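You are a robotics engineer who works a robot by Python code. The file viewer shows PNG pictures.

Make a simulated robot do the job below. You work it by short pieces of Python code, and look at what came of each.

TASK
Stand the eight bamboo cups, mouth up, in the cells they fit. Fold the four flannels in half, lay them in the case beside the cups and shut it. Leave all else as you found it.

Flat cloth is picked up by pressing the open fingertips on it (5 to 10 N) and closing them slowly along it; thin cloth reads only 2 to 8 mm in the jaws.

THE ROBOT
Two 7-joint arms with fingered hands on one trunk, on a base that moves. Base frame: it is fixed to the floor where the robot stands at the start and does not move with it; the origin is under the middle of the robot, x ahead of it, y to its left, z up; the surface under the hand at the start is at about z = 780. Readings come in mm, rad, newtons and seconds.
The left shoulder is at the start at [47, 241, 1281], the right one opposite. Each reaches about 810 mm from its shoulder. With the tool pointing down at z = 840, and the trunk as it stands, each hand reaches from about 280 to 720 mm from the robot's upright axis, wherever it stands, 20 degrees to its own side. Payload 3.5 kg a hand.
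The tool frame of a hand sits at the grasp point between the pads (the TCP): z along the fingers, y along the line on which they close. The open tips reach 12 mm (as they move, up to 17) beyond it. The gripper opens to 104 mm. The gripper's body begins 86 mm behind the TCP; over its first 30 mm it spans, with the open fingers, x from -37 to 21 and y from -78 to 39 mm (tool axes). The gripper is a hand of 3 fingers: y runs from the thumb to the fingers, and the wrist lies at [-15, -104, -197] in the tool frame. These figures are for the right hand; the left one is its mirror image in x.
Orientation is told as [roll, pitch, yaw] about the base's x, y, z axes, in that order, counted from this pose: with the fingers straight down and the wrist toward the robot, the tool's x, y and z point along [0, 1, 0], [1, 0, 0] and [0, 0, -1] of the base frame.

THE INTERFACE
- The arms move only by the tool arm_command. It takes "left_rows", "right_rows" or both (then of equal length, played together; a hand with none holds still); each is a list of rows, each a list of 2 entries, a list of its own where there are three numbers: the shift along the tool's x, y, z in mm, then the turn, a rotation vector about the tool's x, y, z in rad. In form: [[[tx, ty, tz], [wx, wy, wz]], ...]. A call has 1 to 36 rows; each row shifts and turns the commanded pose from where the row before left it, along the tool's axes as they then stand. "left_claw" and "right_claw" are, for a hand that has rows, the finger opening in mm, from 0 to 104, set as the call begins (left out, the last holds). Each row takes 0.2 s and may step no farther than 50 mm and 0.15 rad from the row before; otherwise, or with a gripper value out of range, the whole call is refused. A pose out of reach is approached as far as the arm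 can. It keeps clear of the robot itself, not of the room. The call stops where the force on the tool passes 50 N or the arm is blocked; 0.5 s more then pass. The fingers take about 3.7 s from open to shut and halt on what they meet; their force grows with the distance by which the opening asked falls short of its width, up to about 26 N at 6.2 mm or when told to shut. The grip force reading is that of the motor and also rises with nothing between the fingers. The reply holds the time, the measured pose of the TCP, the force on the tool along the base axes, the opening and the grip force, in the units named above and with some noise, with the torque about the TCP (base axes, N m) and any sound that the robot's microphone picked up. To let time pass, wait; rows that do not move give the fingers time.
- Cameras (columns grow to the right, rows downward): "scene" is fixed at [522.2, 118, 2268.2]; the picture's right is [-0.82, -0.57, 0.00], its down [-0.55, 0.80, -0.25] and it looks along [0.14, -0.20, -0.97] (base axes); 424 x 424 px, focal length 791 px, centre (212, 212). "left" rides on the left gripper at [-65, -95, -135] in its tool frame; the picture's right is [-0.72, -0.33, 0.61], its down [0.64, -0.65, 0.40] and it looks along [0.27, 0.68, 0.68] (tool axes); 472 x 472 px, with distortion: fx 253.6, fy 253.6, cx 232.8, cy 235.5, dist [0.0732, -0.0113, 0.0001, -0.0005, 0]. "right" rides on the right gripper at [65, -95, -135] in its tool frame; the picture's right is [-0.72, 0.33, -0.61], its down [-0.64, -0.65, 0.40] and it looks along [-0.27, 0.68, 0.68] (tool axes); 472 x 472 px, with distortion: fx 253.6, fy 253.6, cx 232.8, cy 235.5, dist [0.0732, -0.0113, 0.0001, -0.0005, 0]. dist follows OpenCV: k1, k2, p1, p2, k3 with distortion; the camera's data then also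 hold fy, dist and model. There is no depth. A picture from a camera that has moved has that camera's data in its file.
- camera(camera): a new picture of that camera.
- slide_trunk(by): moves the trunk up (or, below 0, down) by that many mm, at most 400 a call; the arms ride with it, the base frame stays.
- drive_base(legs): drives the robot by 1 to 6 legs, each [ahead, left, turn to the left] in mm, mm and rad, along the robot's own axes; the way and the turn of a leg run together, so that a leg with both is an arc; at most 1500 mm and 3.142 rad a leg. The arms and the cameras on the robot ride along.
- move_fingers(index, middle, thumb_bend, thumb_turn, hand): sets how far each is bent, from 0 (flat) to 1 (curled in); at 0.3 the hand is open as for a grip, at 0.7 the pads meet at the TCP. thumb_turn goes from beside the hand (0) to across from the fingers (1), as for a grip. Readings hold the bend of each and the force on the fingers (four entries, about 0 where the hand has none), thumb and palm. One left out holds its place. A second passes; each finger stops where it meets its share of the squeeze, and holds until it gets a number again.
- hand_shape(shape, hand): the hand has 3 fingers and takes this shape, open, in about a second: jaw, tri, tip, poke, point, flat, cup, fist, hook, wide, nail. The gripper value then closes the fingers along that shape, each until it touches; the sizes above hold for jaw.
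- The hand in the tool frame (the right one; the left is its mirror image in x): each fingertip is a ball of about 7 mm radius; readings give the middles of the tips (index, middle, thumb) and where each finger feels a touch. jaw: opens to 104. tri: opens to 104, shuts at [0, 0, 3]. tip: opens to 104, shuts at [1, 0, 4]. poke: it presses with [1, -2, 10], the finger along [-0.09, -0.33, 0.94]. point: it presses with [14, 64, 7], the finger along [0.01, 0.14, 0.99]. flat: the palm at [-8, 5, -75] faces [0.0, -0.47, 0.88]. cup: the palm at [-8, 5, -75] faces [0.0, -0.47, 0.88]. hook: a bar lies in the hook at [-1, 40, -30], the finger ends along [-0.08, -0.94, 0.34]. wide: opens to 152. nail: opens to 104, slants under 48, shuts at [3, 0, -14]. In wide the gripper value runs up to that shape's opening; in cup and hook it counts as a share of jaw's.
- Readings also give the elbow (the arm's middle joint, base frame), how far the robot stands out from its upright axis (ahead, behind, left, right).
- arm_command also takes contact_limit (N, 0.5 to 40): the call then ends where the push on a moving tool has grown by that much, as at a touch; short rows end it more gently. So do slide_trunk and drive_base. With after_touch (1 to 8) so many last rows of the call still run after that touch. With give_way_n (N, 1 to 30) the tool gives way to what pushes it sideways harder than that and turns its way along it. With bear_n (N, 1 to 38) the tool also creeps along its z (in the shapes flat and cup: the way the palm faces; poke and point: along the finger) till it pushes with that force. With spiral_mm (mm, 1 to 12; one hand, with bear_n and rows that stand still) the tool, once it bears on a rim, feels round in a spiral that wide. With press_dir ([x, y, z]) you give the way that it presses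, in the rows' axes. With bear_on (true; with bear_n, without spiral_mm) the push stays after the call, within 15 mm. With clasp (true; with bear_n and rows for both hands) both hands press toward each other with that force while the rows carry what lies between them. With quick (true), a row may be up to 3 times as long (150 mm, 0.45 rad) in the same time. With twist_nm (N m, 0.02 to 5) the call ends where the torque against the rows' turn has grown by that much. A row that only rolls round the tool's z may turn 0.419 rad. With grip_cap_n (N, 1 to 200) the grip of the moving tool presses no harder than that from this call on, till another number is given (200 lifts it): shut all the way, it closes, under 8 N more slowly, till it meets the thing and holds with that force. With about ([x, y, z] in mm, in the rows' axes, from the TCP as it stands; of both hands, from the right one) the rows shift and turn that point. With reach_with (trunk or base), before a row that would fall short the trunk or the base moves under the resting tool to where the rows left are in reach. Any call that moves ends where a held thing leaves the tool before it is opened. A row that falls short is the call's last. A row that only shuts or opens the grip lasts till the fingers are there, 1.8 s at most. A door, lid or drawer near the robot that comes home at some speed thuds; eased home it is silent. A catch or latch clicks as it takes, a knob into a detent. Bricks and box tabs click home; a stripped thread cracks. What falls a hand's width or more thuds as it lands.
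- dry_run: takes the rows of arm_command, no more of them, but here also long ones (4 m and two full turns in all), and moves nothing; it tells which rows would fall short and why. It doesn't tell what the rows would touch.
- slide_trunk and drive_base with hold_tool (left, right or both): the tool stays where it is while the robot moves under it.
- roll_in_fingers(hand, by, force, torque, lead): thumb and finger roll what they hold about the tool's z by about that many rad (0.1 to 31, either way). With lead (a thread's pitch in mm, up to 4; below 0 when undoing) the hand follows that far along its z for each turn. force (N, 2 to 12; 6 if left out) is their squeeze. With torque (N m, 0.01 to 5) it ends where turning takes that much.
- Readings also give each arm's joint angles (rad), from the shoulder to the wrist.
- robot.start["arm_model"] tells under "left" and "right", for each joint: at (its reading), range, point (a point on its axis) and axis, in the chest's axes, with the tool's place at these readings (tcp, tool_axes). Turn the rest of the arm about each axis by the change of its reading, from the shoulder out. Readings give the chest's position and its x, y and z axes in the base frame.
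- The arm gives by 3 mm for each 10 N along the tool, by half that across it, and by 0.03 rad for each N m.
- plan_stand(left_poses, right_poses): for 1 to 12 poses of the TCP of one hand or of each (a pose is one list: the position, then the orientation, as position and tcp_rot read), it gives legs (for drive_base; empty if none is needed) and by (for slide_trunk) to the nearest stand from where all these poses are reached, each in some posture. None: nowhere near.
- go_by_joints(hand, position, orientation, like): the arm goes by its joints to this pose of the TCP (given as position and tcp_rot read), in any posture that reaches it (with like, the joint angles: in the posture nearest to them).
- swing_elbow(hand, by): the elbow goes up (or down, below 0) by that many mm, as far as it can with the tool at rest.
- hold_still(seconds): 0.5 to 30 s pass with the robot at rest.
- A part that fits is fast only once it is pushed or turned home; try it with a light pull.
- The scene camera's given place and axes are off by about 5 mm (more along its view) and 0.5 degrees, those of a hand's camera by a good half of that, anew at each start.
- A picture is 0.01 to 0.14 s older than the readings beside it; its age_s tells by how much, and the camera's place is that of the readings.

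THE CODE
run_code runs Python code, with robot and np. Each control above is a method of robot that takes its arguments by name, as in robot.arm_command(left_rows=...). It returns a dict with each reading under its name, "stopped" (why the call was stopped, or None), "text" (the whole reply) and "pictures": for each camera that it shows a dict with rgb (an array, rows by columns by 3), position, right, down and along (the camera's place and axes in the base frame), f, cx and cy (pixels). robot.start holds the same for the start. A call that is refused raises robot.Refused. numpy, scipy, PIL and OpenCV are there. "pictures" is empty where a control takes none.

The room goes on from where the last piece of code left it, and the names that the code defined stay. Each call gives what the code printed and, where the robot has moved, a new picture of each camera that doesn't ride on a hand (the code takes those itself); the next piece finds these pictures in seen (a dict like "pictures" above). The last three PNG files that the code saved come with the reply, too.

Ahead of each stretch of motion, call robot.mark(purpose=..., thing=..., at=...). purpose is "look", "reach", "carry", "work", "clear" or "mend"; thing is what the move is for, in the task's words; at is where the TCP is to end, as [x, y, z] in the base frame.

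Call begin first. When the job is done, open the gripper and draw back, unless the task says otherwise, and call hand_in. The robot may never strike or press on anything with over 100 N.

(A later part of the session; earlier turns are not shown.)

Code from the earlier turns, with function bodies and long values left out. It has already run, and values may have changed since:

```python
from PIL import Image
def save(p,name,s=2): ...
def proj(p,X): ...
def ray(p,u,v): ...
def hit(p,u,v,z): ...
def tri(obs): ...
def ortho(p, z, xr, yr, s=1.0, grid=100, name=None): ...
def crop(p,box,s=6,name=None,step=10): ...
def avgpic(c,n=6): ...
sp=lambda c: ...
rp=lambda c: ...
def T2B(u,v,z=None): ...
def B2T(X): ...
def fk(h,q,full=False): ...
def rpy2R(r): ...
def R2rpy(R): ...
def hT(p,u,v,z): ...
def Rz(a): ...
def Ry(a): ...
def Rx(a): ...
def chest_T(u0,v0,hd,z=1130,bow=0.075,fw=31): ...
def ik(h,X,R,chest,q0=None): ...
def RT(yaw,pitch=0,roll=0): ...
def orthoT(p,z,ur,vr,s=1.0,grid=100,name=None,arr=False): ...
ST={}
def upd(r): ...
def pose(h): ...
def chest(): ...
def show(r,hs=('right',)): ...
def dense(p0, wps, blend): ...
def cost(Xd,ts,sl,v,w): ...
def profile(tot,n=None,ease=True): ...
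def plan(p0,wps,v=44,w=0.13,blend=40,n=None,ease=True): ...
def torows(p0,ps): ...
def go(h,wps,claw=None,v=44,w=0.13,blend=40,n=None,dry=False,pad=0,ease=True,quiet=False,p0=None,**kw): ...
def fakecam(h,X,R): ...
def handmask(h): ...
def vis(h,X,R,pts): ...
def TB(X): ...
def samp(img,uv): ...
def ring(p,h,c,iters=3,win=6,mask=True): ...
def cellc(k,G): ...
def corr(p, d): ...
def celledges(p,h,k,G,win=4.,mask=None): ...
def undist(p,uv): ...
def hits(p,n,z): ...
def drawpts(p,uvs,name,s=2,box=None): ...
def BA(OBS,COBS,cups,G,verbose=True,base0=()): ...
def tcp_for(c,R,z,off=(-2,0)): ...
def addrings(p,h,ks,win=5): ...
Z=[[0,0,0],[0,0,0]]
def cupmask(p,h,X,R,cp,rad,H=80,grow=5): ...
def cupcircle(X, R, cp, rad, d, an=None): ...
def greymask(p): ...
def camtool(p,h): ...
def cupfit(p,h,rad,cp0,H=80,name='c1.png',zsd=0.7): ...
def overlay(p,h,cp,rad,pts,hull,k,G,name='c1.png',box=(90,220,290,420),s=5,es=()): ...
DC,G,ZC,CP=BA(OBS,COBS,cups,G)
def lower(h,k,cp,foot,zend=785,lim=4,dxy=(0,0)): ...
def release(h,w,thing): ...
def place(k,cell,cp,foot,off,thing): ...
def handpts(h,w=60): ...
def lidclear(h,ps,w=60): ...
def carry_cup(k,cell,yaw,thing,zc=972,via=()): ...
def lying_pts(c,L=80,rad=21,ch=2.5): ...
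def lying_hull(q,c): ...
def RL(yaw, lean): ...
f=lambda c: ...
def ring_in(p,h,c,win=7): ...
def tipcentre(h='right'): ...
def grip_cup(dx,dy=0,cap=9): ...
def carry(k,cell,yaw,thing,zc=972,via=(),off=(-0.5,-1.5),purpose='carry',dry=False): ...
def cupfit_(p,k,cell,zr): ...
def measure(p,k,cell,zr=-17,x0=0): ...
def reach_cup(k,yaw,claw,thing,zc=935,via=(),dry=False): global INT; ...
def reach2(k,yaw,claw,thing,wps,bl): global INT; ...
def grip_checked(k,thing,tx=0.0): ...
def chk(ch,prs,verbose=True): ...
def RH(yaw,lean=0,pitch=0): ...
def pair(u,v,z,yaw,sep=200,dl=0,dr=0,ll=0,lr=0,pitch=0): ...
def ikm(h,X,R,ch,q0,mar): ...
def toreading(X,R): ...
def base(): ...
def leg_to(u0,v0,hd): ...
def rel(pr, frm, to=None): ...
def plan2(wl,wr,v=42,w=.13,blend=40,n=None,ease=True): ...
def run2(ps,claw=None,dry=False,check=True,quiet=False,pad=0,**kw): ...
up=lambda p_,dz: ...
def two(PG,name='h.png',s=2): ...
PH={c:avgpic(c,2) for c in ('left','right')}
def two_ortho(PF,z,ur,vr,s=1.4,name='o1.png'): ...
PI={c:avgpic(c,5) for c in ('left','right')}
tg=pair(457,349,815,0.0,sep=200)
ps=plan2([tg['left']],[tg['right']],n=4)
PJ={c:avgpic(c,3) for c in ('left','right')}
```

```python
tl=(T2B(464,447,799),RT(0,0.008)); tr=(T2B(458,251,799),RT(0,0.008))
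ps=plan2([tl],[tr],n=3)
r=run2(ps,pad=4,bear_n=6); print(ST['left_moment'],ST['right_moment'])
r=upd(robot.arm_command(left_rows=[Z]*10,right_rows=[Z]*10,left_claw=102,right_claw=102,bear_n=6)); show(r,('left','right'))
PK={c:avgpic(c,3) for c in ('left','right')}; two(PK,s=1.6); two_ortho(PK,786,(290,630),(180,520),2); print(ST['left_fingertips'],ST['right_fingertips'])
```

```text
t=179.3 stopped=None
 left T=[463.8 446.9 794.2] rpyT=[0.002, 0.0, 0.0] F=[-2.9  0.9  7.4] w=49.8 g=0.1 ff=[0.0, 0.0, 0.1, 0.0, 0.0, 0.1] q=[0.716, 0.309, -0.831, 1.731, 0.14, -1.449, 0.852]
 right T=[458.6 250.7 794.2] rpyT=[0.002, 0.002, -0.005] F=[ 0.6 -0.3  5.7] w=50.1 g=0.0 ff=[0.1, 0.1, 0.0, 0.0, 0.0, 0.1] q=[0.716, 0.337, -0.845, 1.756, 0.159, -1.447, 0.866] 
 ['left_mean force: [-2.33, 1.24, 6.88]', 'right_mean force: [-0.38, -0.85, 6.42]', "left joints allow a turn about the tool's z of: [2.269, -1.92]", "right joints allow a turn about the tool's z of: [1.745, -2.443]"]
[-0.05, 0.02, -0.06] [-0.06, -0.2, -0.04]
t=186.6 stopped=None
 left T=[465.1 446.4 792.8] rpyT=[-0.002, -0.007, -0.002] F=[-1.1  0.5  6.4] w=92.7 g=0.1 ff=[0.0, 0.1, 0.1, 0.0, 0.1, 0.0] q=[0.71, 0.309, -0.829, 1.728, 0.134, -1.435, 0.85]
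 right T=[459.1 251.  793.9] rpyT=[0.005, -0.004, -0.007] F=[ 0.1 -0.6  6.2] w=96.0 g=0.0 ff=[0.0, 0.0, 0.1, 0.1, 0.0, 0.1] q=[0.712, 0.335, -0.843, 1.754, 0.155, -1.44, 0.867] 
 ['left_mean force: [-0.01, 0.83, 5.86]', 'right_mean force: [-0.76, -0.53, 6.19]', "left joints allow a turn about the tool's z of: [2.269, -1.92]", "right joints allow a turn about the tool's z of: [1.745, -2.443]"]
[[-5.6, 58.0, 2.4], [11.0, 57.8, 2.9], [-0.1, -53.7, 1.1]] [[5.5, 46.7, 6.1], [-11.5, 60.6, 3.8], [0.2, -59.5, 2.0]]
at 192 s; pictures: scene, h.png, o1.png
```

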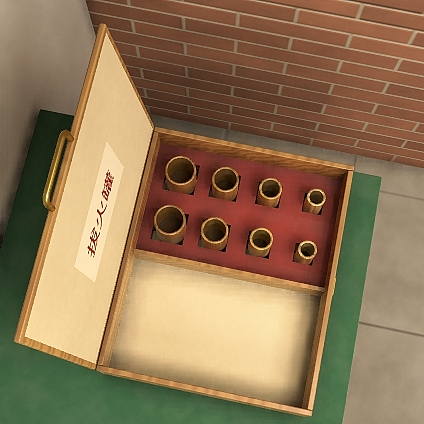

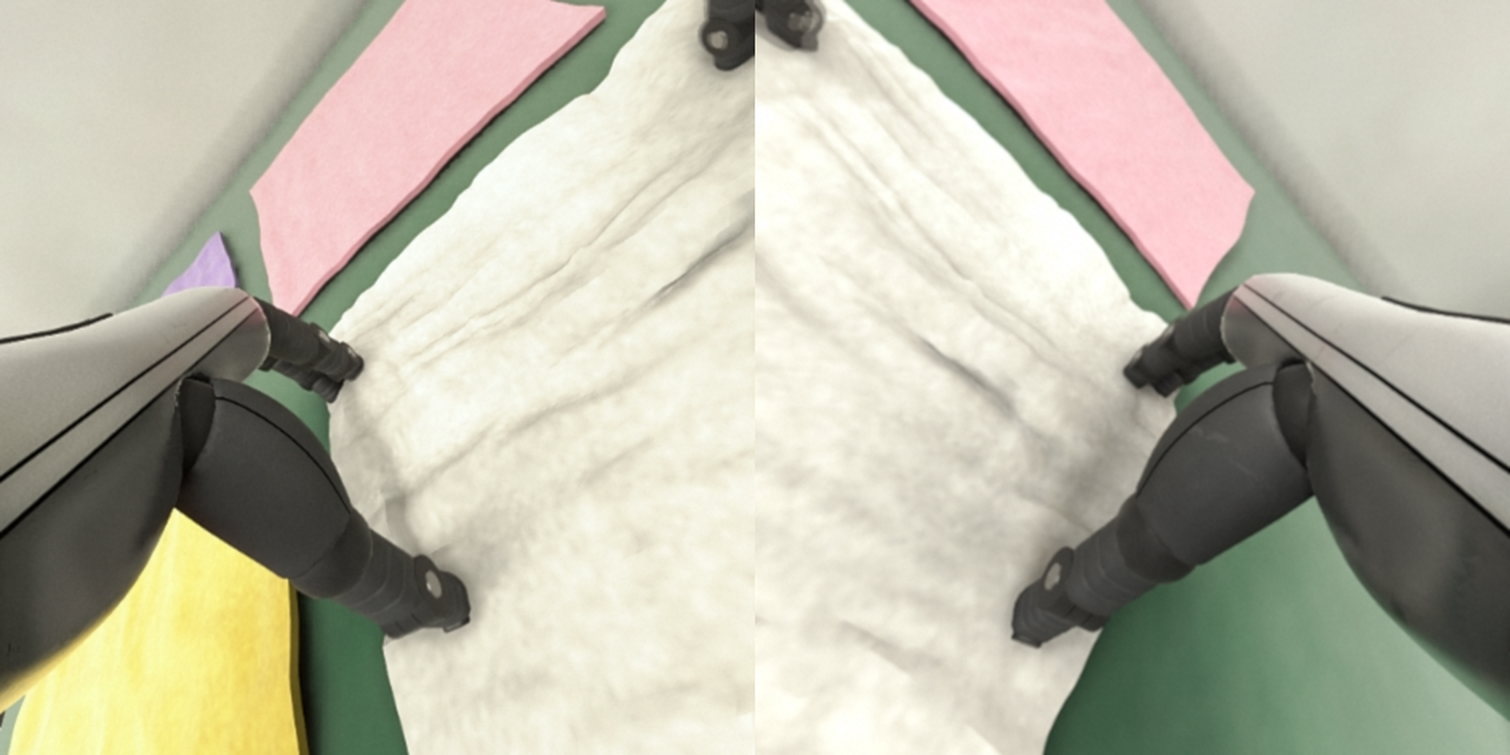

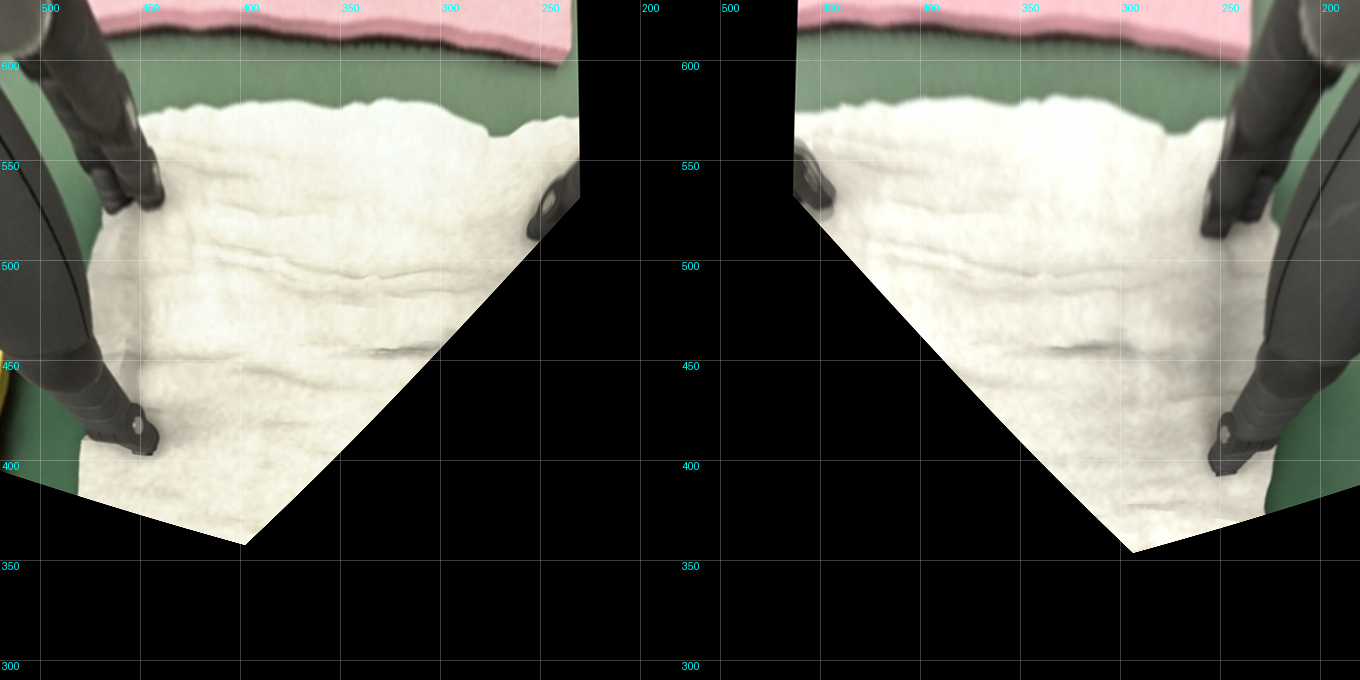

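```python
robot.mark(purpose='mend',thing='white flannel',at=list(T2B(447,251,803)))
r=upd(robot.arm_command(left_rows=[[[0,0,-8],[0,0,0]],[[0,0,-10],[0,0,0]]],right_rows=[[[0,0,-8],[0,0,0]],[[0,0,-10],[0,0,0]]]))
tl=(T2B(449,446,812),RT(0,0.008)); tr=(T2B(447,252,812),RT(0,0.008))
r=run2(plan2([up(tl,8),tl],[up(tr,8),tr],n=10,blend=5),claw=44)
PL={c:avgpic(c,3) for c in ('left','right')}; two(PL,s=1.6); two_ortho(PL,786,(290,630),(180,520),2); print(ST['left_fingertips'],ST['right_fingertips'])
```

```text
t=196.4 stopped=None
 left T=[449.1 445.7 811.4] rpyT=[-0.002, 0.003, -0.0] F=[-0.2 -0.2  0.5] w=43.1 g=0.1 ff=[0.0, 0.0, 0.0, 0.0, 0.0, 0.0] q=[0.703, 0.319, -0.819, 1.827, 0.143, -1.529, 0.853]
 right T=[447.  252.  811.9] rpyT=[-0.005, 0.009, 0.003] F=[ 0.3 -0.1 -0.3] w=44.7 g=0.0 ff=[0.0, 0.0, 0.0, 0.0, 0.1, 0.0] q=[0.719, 0.342, -0.836, 1.834, 0.171, -1.527, 0.857] 
 ["left joints allow a turn about the tool's z of: [2.618, -1.222]", "right joints allow a turn about the tool's z of: [1.222, -2.618]"]
[[-6.0, 28.7, 4.0], [10.9, 29.0, 4.9], [-0.1, -28.9, 2.7]] [[6.6, 28.6, 4.3], [-11.2, 28.2, 3.6], [-0.4, -29.7, 2.6]]
at 196 s; pictures: scene, h.png, o1.png
```

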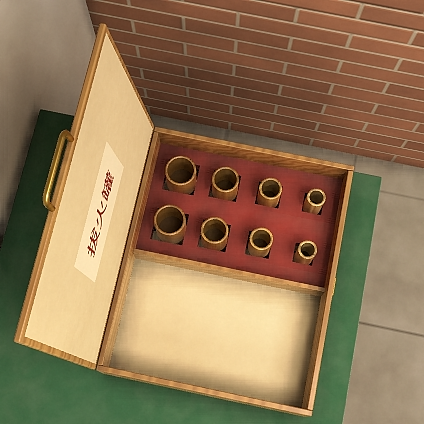

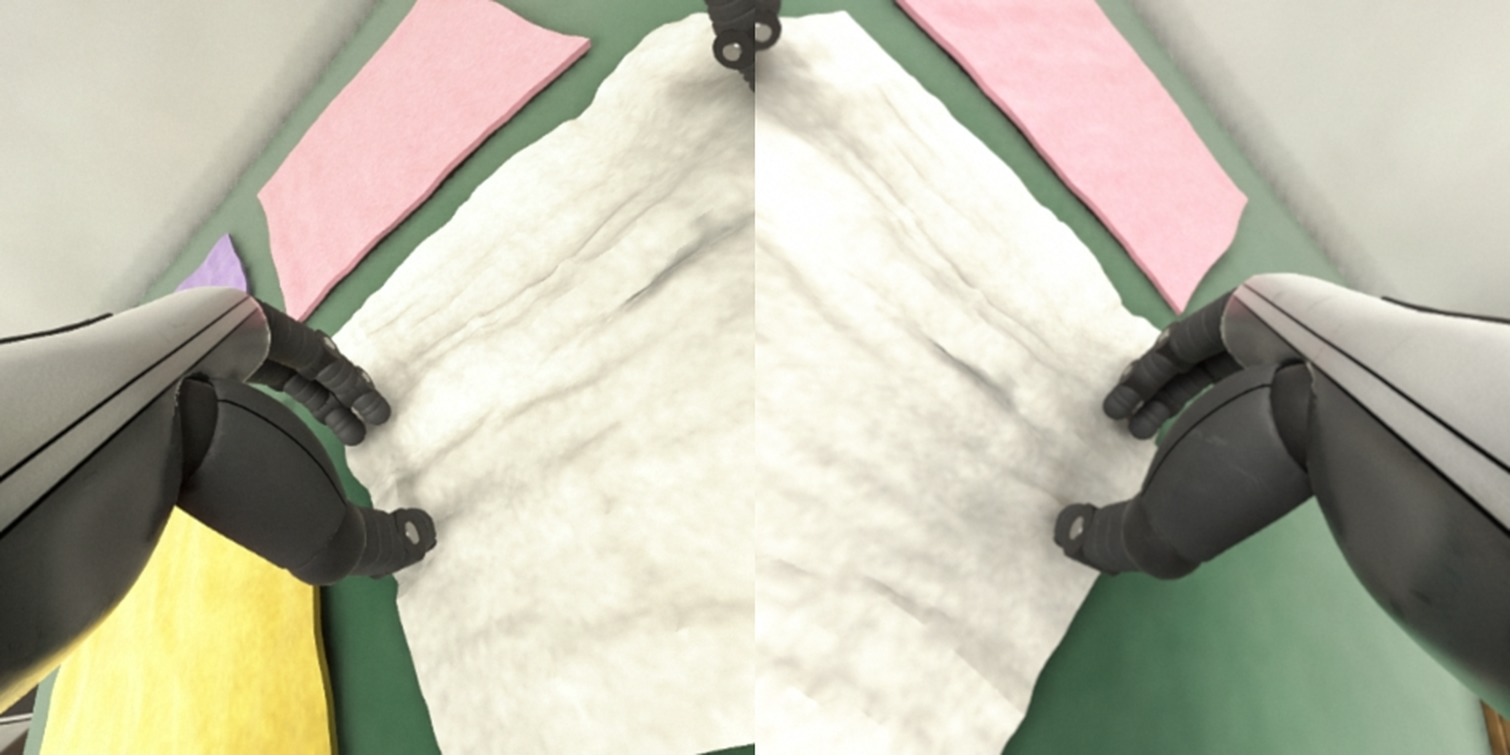

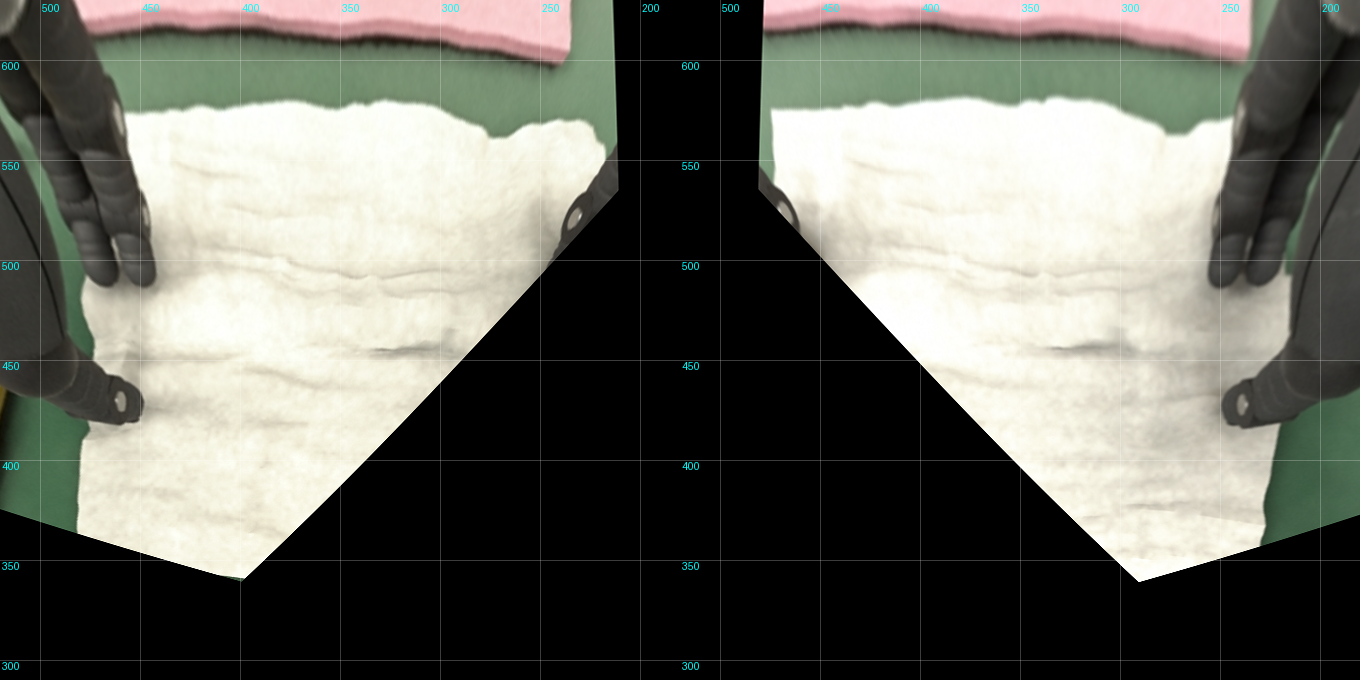

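```python
tl=(T2B(451,446,799),RT(0,0.008)); tr=(T2B(448,252,799),RT(0,0.008))
robot.mark(purpose='work',thing='white flannel',at=list(T2B(448,252,794)))
r=run2(plan2([tl],[tr],n=2),pad=4,bear_n=8); print(ST['left_moment'],ST['right_moment'])
r=upd(robot.arm_command(left_rows=[Z]*10,right_rows=[Z]*10,left_claw=0,right_claw=0,bear_n=8)); show(r,('left','right'))
PM={c:avgpic(c,3) for c in ('left','right')}; two_ortho(PM,786,(290,630),(180,520),2); print(ST['left_fingertips'],ST['right_fingertips'])
def tips2(PM,name='c1.png',s=5):
    a=crop(PM['left'],(190,220,340,370),s); b=crop(PM['right'],(122,220,272,370),s); I=Image.new('RGB',(a.width*2,a.height)); I.paste(a,(0,0)); I.paste(b,(a.width,0)); I.save(name)
tips2(PM); two(PM,s=1.6)
```

```text
t=198.1 stopped=None
 left T=[451.1 445.9 794.4] rpyT=[0.005, 0.005, -0.0] F=[-0.6  0.3  9. ] w=42.3 g=0.2 ff=[0.0, 0.0, 0.1, 0.0, 0.0, 0.1] q=[0.686, 0.312, -0.827, 1.778, 0.122, -1.478, 0.853]
 right T=[448.1 252.1 794.1] rpyT=[0.003, 0.004, 0.003] F=[-0.7 -1.3  8.9] w=41.6 g=0.1 ff=[0.0, 0.0, 0.0, 0.1, 0.1, 0.0] q=[0.691, 0.342, -0.841, 1.794, 0.15, -1.461, 0.862] 
 ['left_mean force: [-0.54, 0.86, 8.47]', 'right_mean force: [-0.77, -1.14, 8.5]', "left joints allow a turn about the tool's z of: [2.443, -1.396]", "right joints allow a turn about the tool's z of: [1.396, -2.443]"]
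[0.1, 0.07, 0.03] [0.0, -0.09, -0.01]
t=202.8 stopped=None
 left T=[450.2 444.9 794.2] rpyT=[0.002, 0.009, -0.002] F=[-2.4 -1.7  8.6] w=11.6 g=26.1 ff=[0.0, 0.0, 0.0, 0.0, 0.0, 0.1] q=[0.686, 0.311, -0.827, 1.778, 0.127, -1.48, 0.852]
 right T=[450.4 251.4 795. ] rpyT=[0.007, 0.0, -0.0] F=[ 3.1 -0.2  8.5] w=0.0 g=25.7 ff=[0.0, 0.0, 0.0, 0.0, 0.0, 0.0] q=[0.691, 0.34, -0.836, 1.791, 0.148, -1.457, 0.864] 
 ['left_mean force: [-2.4, -1.36, 8.29]', 'right_mean force: [3.47, -0.7, 9.17]', "left joints allow a turn about the tool's z of: [2.443, -1.396]", "right joints allow a turn about the tool's z of: [1.396, -2.443]"]
[[-5.6, 15.4, 3.6], [11.4, 17.2, 2.1], [0.7, 1.0, 1.1]] [[6.6, 4.6, 4.9], [-9.6, 3.7, 2.9], [2.4, -12.2, 2.7]]
at 203 s; pictures: scene, o1.png, c1.png, h.png
```

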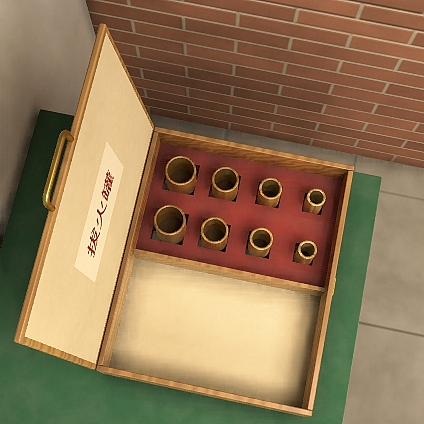

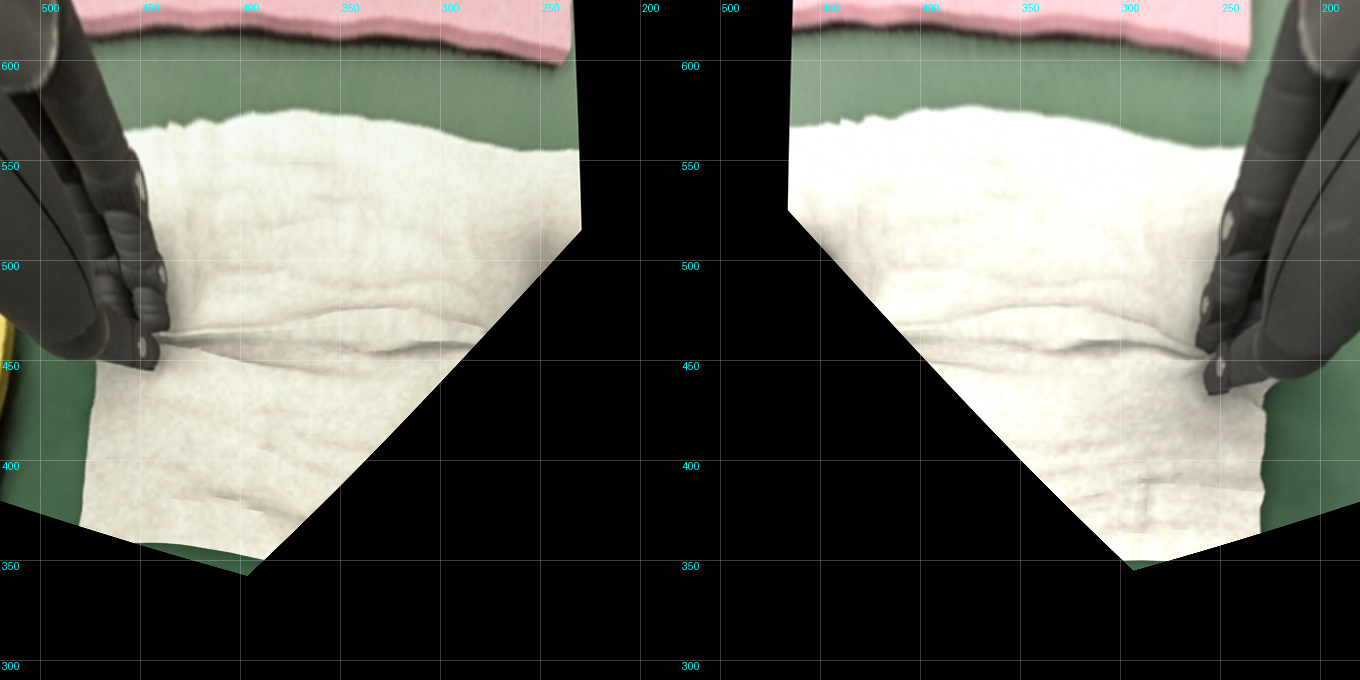

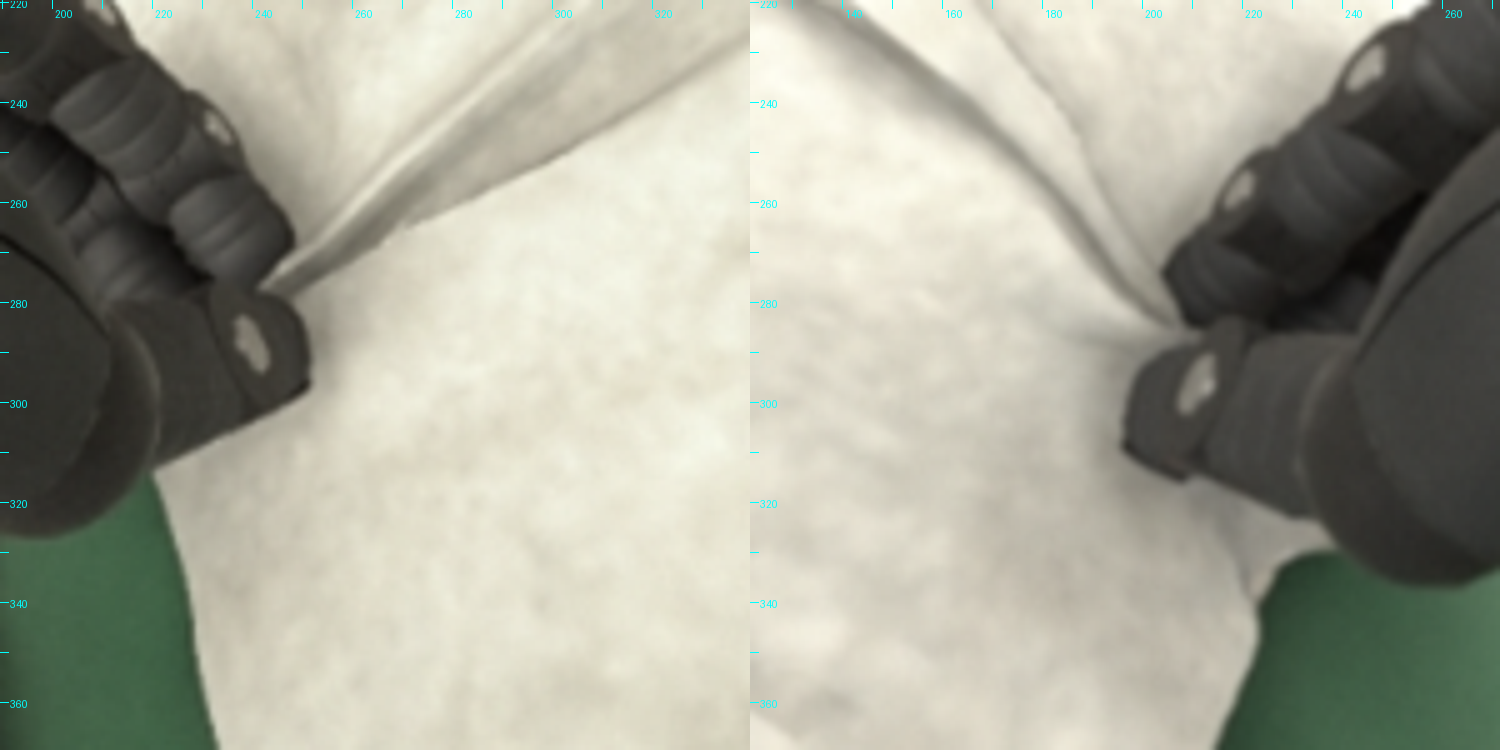

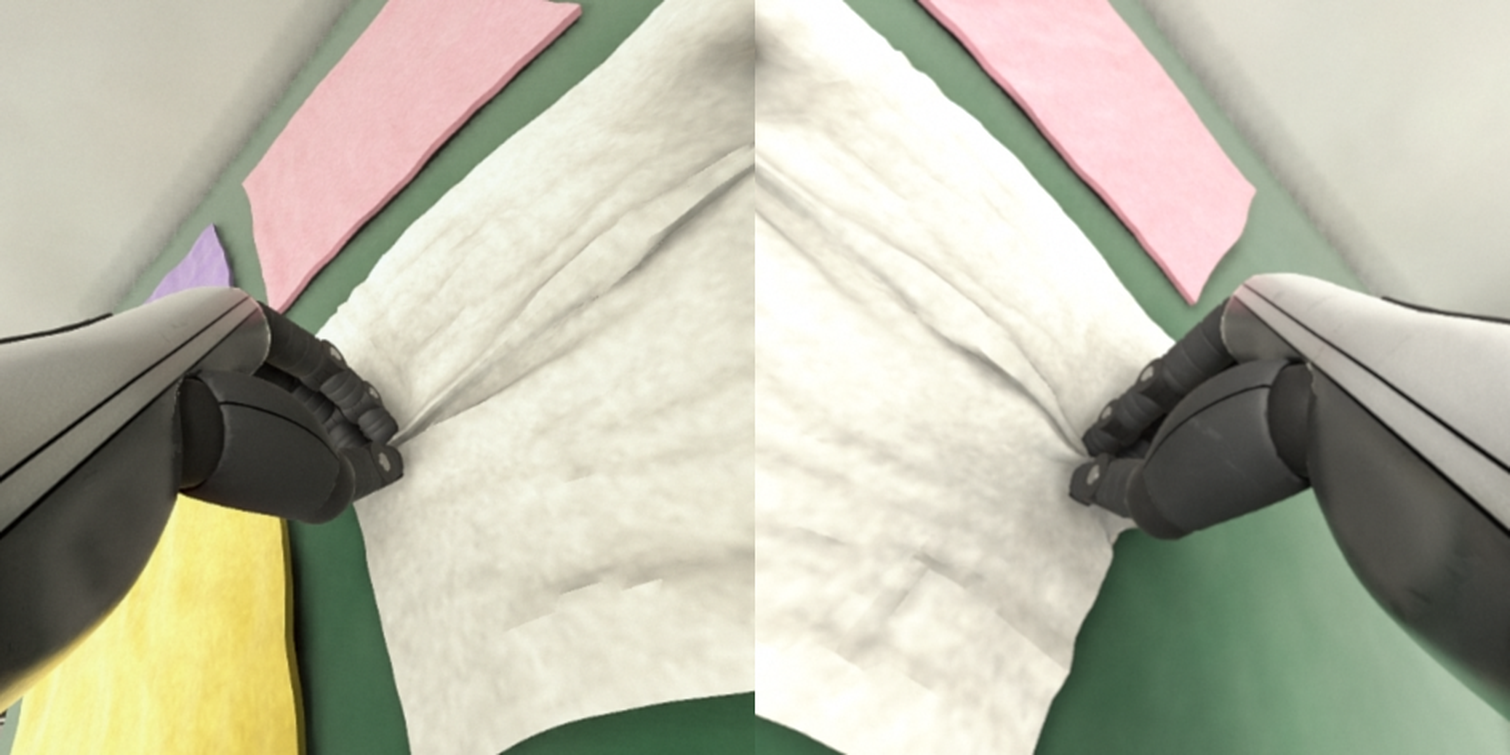

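```python
XL,RLf=pose('left'); XR,RRt=pose('right')
tl=(T2B(447,443,945),RT(0)); tr=(T2B(452,254,945),RT(0))
def lift_rows(h,t):
    X,R=pose(h); fr=np.array([3,9,18,32,50,72,96,118,136,147,151.])/151
    return [(X+(t[0]-X)*np.array([min(1,f*4),min(1,f*4),f]),R) for f in fr]
robot.mark(purpose='work',thing='white flannel',at=list(tr[0]))
r=run2({'left':lift_rows('left',tl),'right':lift_rows('right',tr)})
PN={c:avgpic(c,3) for c in ('left','right')}; two(PN,s=1.6); print(ST['left_fingertips'],ST['right_fingertips'])
```

```text
t=205.6 stopped=stopped in row 11 (left hand): the held thing left the tool; the commanded pose is now the measured one
 left T=[448.  443.7 941.8] rpyT=[0.005, 0.012, -0.0] F=[-0.1 -0.3 -0.3] w=6.6 g=0.1 ff=[0.0, 0.0, 0.0, 0.0, 0.0, 0.0] q=[0.929, 0.246, -0.709, 1.969, 0.29, -1.906, 0.796]
 right T=[450.4 255.3 939.9] rpyT=[0.003, 0.009, 0.002] F=[ 0.  -0.1 -0.7] w=0.0 g=26.1 ff=[0.0, 0.1, 0.0, 0.0, 0.0, 0.1] q=[0.929, 0.264, -0.709, 1.963, 0.307, -1.876, 0.794] 
 ["left joints allow a turn about the tool's z of: [3.665, -0.175]", "right joints allow a turn about the tool's z of: [2.094, -3.491]", 'stopped in row 11 (left hand): the held thing left the tool; the commanded pose is now the measured one']
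[[-7.1, 15.4, 3.9], [11.0, 16.6, 3.1], [-0.2, 3.9, 1.1]] [[6.6, 4.6, 4.9], [-9.6, 3.7, 2.9], [2.4, -12.2, 2.7]]
at 207 s; pictures: scene, h.png
```

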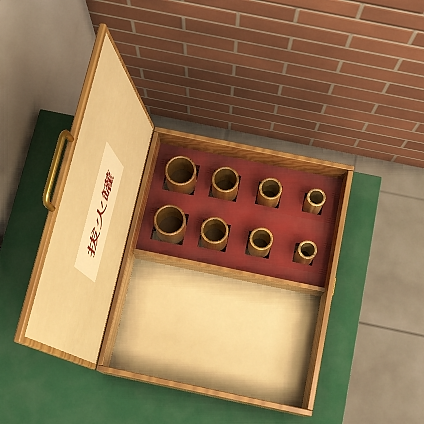

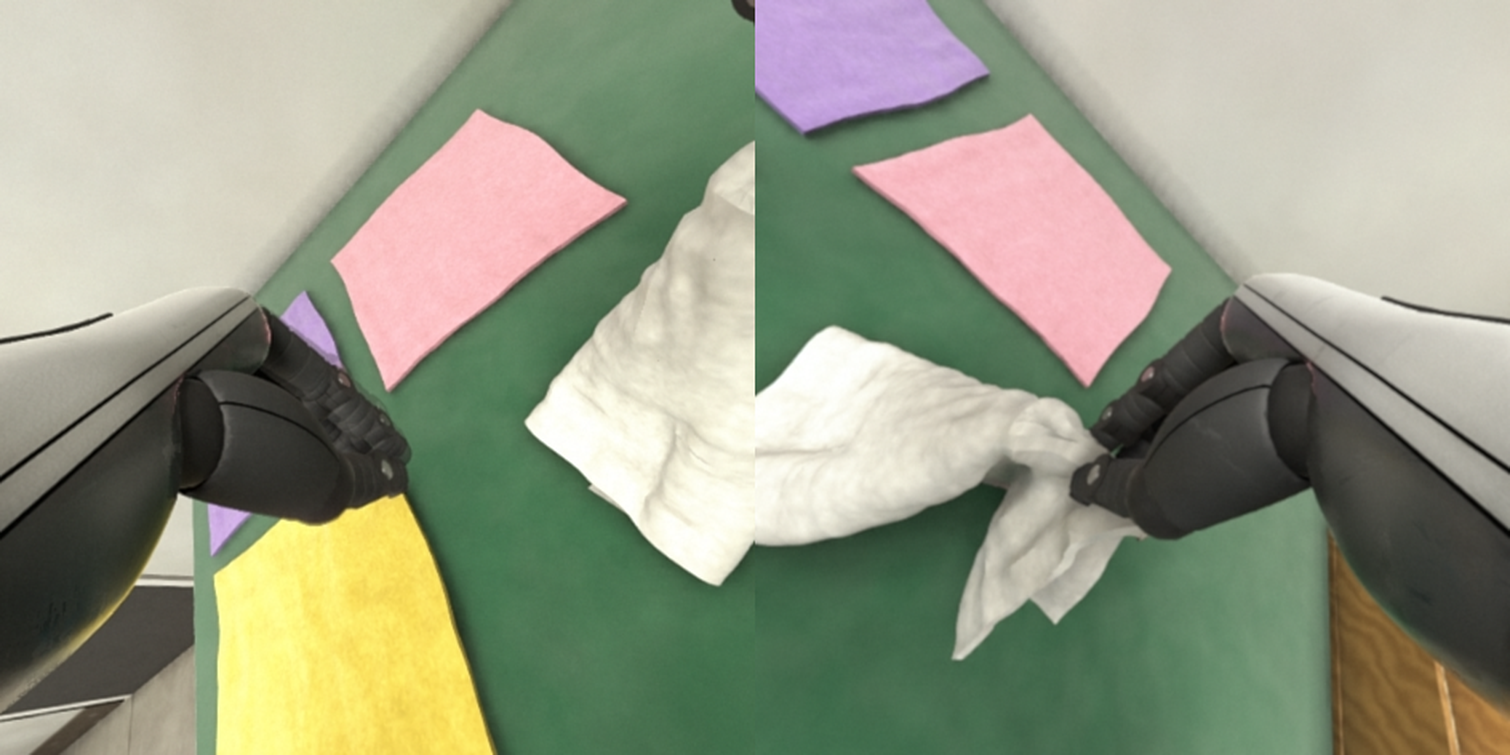

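```python
PN={c:avgpic(c,5) for c in ('left','right')}
two_ortho(PN,788,(270,610),(160,500),2); save(PN['left'],'l.png'); save(PN['right'],'r.png')
print(ST['left_bend'],ST['right_bend'])
```

```text
[0.65, 0.64, 0.7, 1.0] [0.68, 0.71, 0.67, 1.0]
at 207 s; pictures: o1.png, l.png, r.png
```

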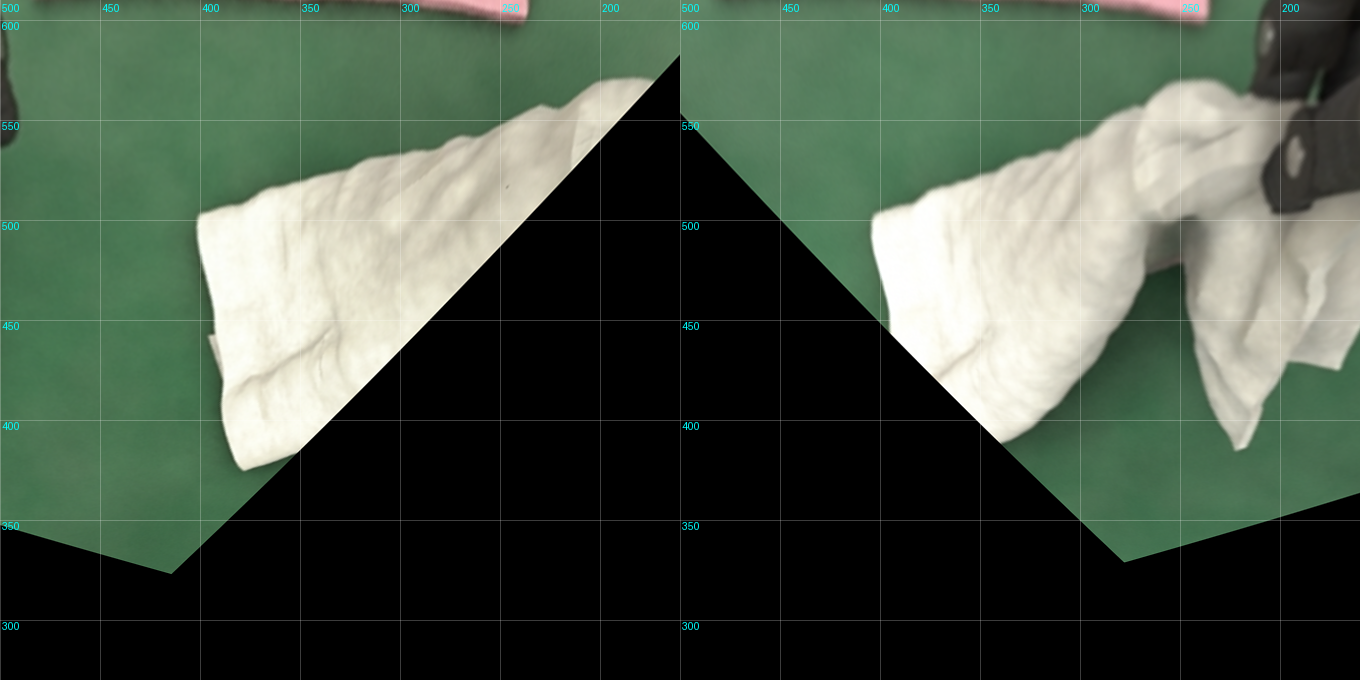

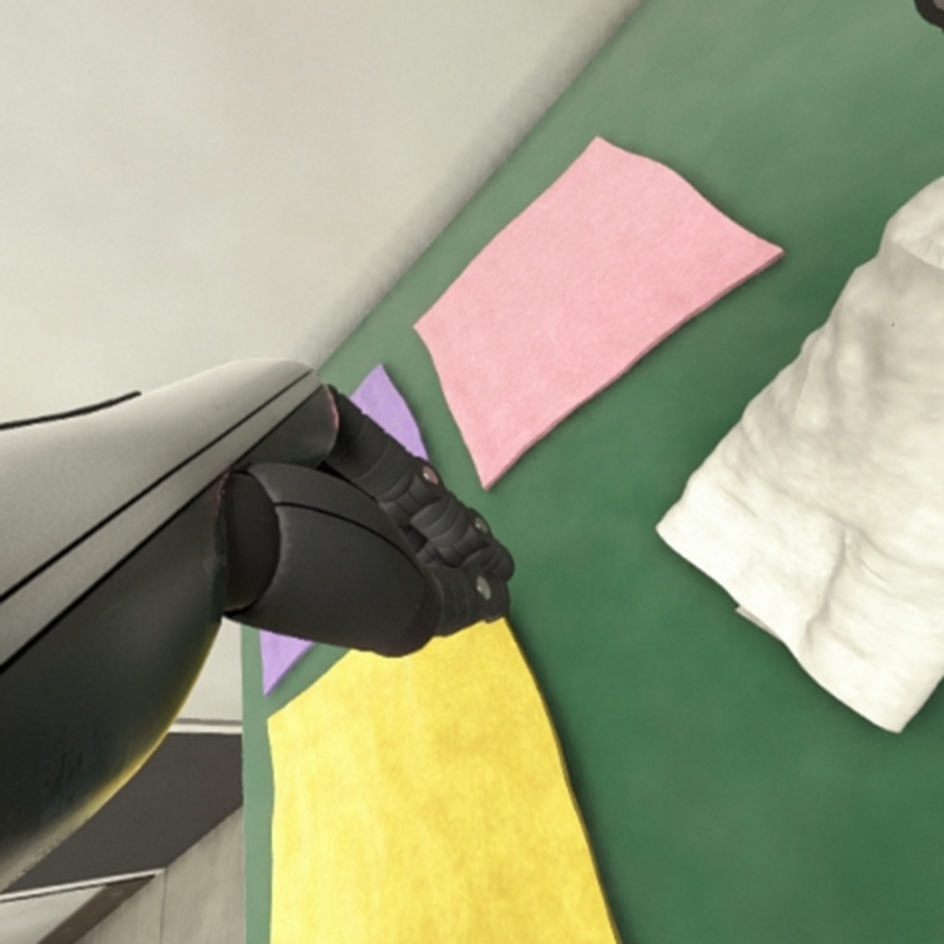

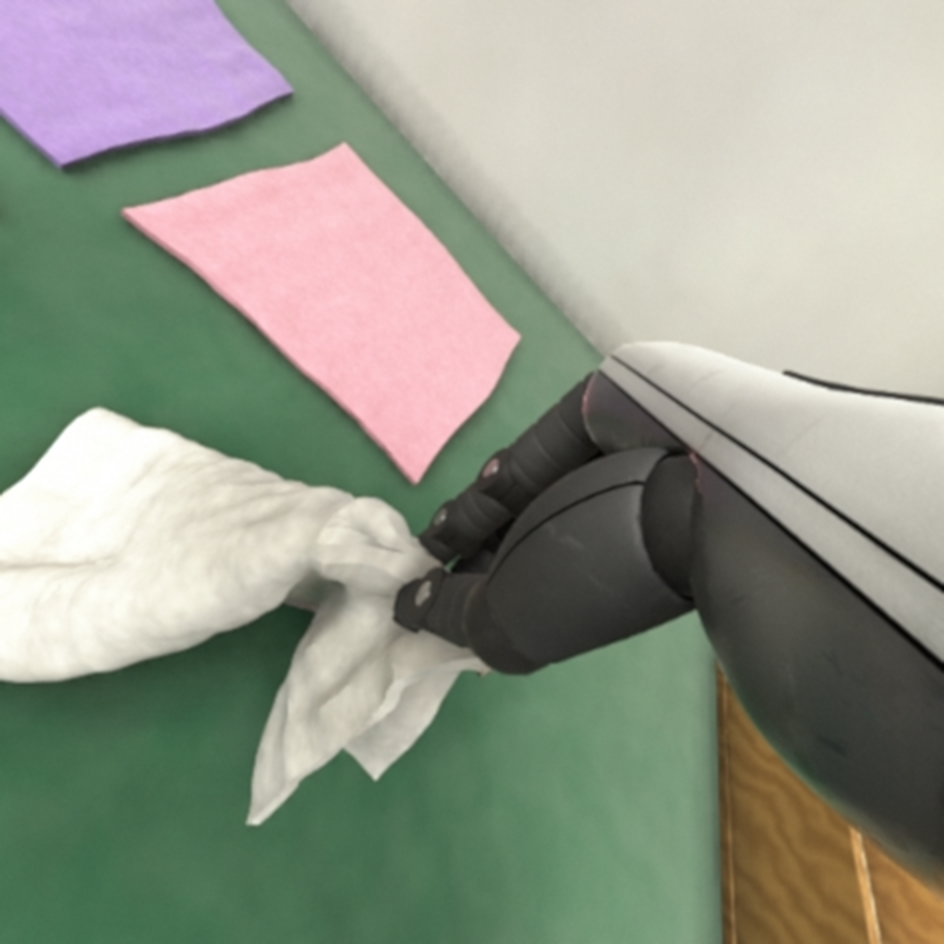

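```python
PN={c:avgpic(c,12) for c in ('left','right')}
def enh(p,box,s,name,lo=120,hi=255):
    a=np.clip((p['rgb'].astype(float)-lo)/(hi-lo),0,1)**1.8*255; return crop(a.astype(np.uint8),box,s,name)
enh(PN['left'],(310,200,472,380),6,'c1.png',lo=60); enh(PN['right'],(0,190,260,420),4,'c2.png',lo=40)
for a,b in [((328,263.5),(49,204)),((423,150),(176,248))]:
    X,e=tri([(corr(PN['left'],DC['left']),*a),(corr(PN['right'],DC['right']),*b)]); print(B2T(X),e)
```

```text
[497.3 399.3 797.3] [8.482474549680476e-05, 8.482474557313902e-05]
[491.1 284.7 877.1] [3.6742454030694676, 3.674245403069435]
at 207 s; pictures: c1.png, c2.png
```

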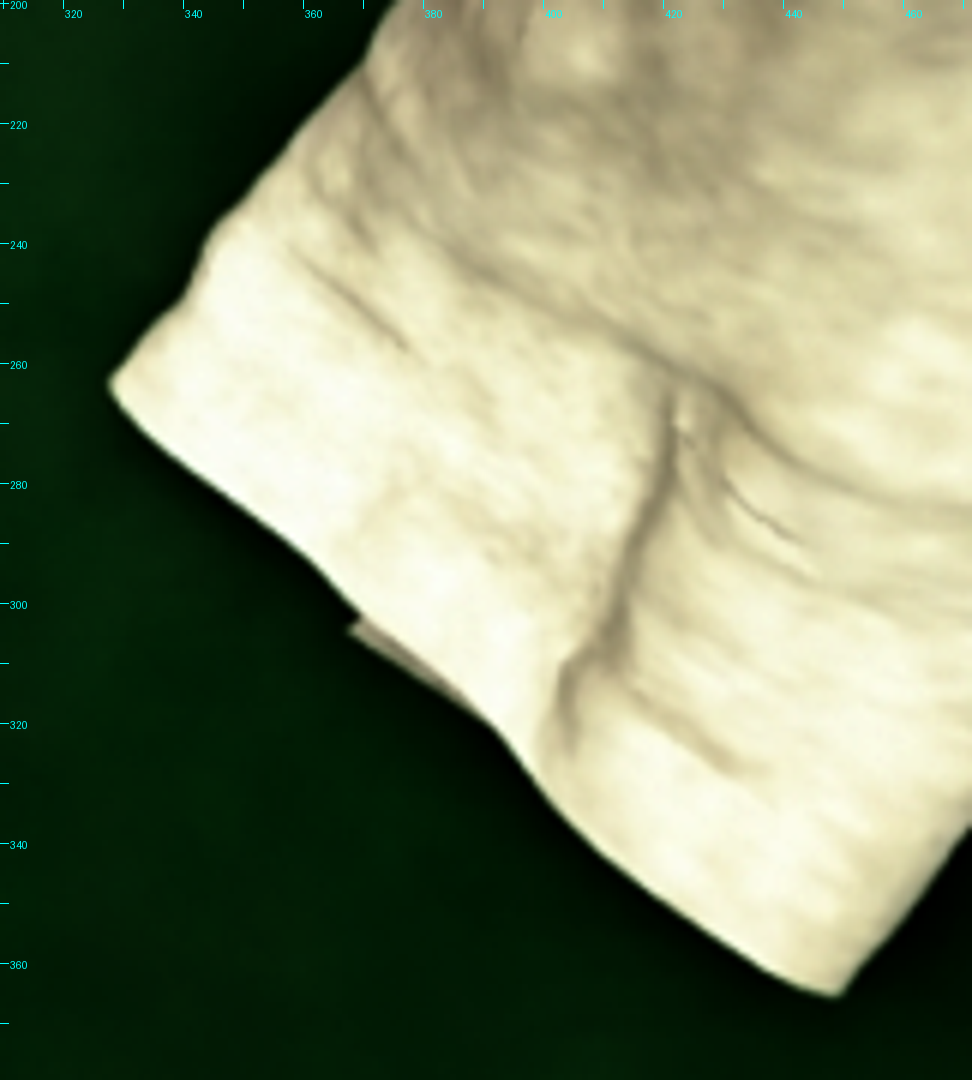

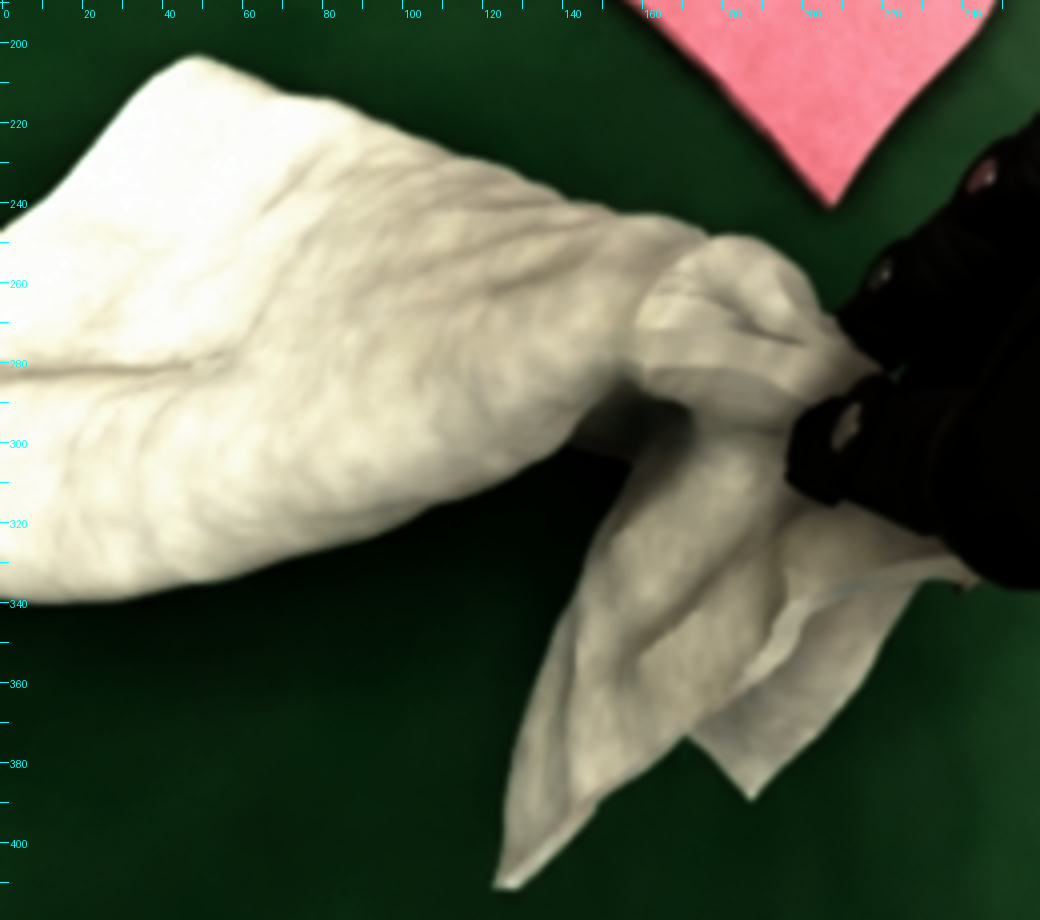

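```python
robot.mark(purpose='mend',thing='white flannel',at=list(T2B(438,368,800)))
tl=(T2B(438,369,822),RT(-0.1,-0.004)); tr=(T2B(451,218,915),RT(0))
r=run2(plan2([up(tl,50),tl],[((pose('right')[0]+tr[0])/2,tr[1]),tr],n=11,blend=25),left_claw=62)
PO={c:avgpic(c,3) for c in ('left','right')}; two(PO,s=1.6); two_ortho(PO,790,(290,600),(180,490),2); print(ST['left_fingertips'],ST['right_fingertips'])
```

```text
t=209.4 stopped=None
 left T=[437.8 368.9 821.7] rpyT=[0.003, -0.002, -0.101] F=[0.3 0.3 0.5] w=62.2 g=0.0 ff=[0.1, 0.1, 0.0, 0.1, 0.0, 0.1] q=[0.845, 0.213, -1.025, 1.754, 0.176, -1.546, 0.956]
 right T=[451.4 218.  914.5] rpyT=[0.005, 0.0, -0.0] F=[-0.1  0.7 -0.5] w=0.0 g=26.2 ff=[0.0, 0.0, 0.0, 0.0, 0.1, 0.1] q=[0.836, 0.374, -0.663, 2.0, 0.328, -1.777, 0.759] 
 ["left joints allow a turn about the tool's z of: [2.443, -0.698]", "right joints allow a turn about the tool's z of: [0.349, -3.665]"]
[[-5.9, 38.0, 3.3], [10.8, 38.3, 4.0], [0.3, -39.0, 3.1]] [[6.6, 4.6, 4.9], [-9.6, 3.7, 2.9], [2.4, -12.2, 2.7]]
at 209 s; pictures: scene, h.png, o1.png
```

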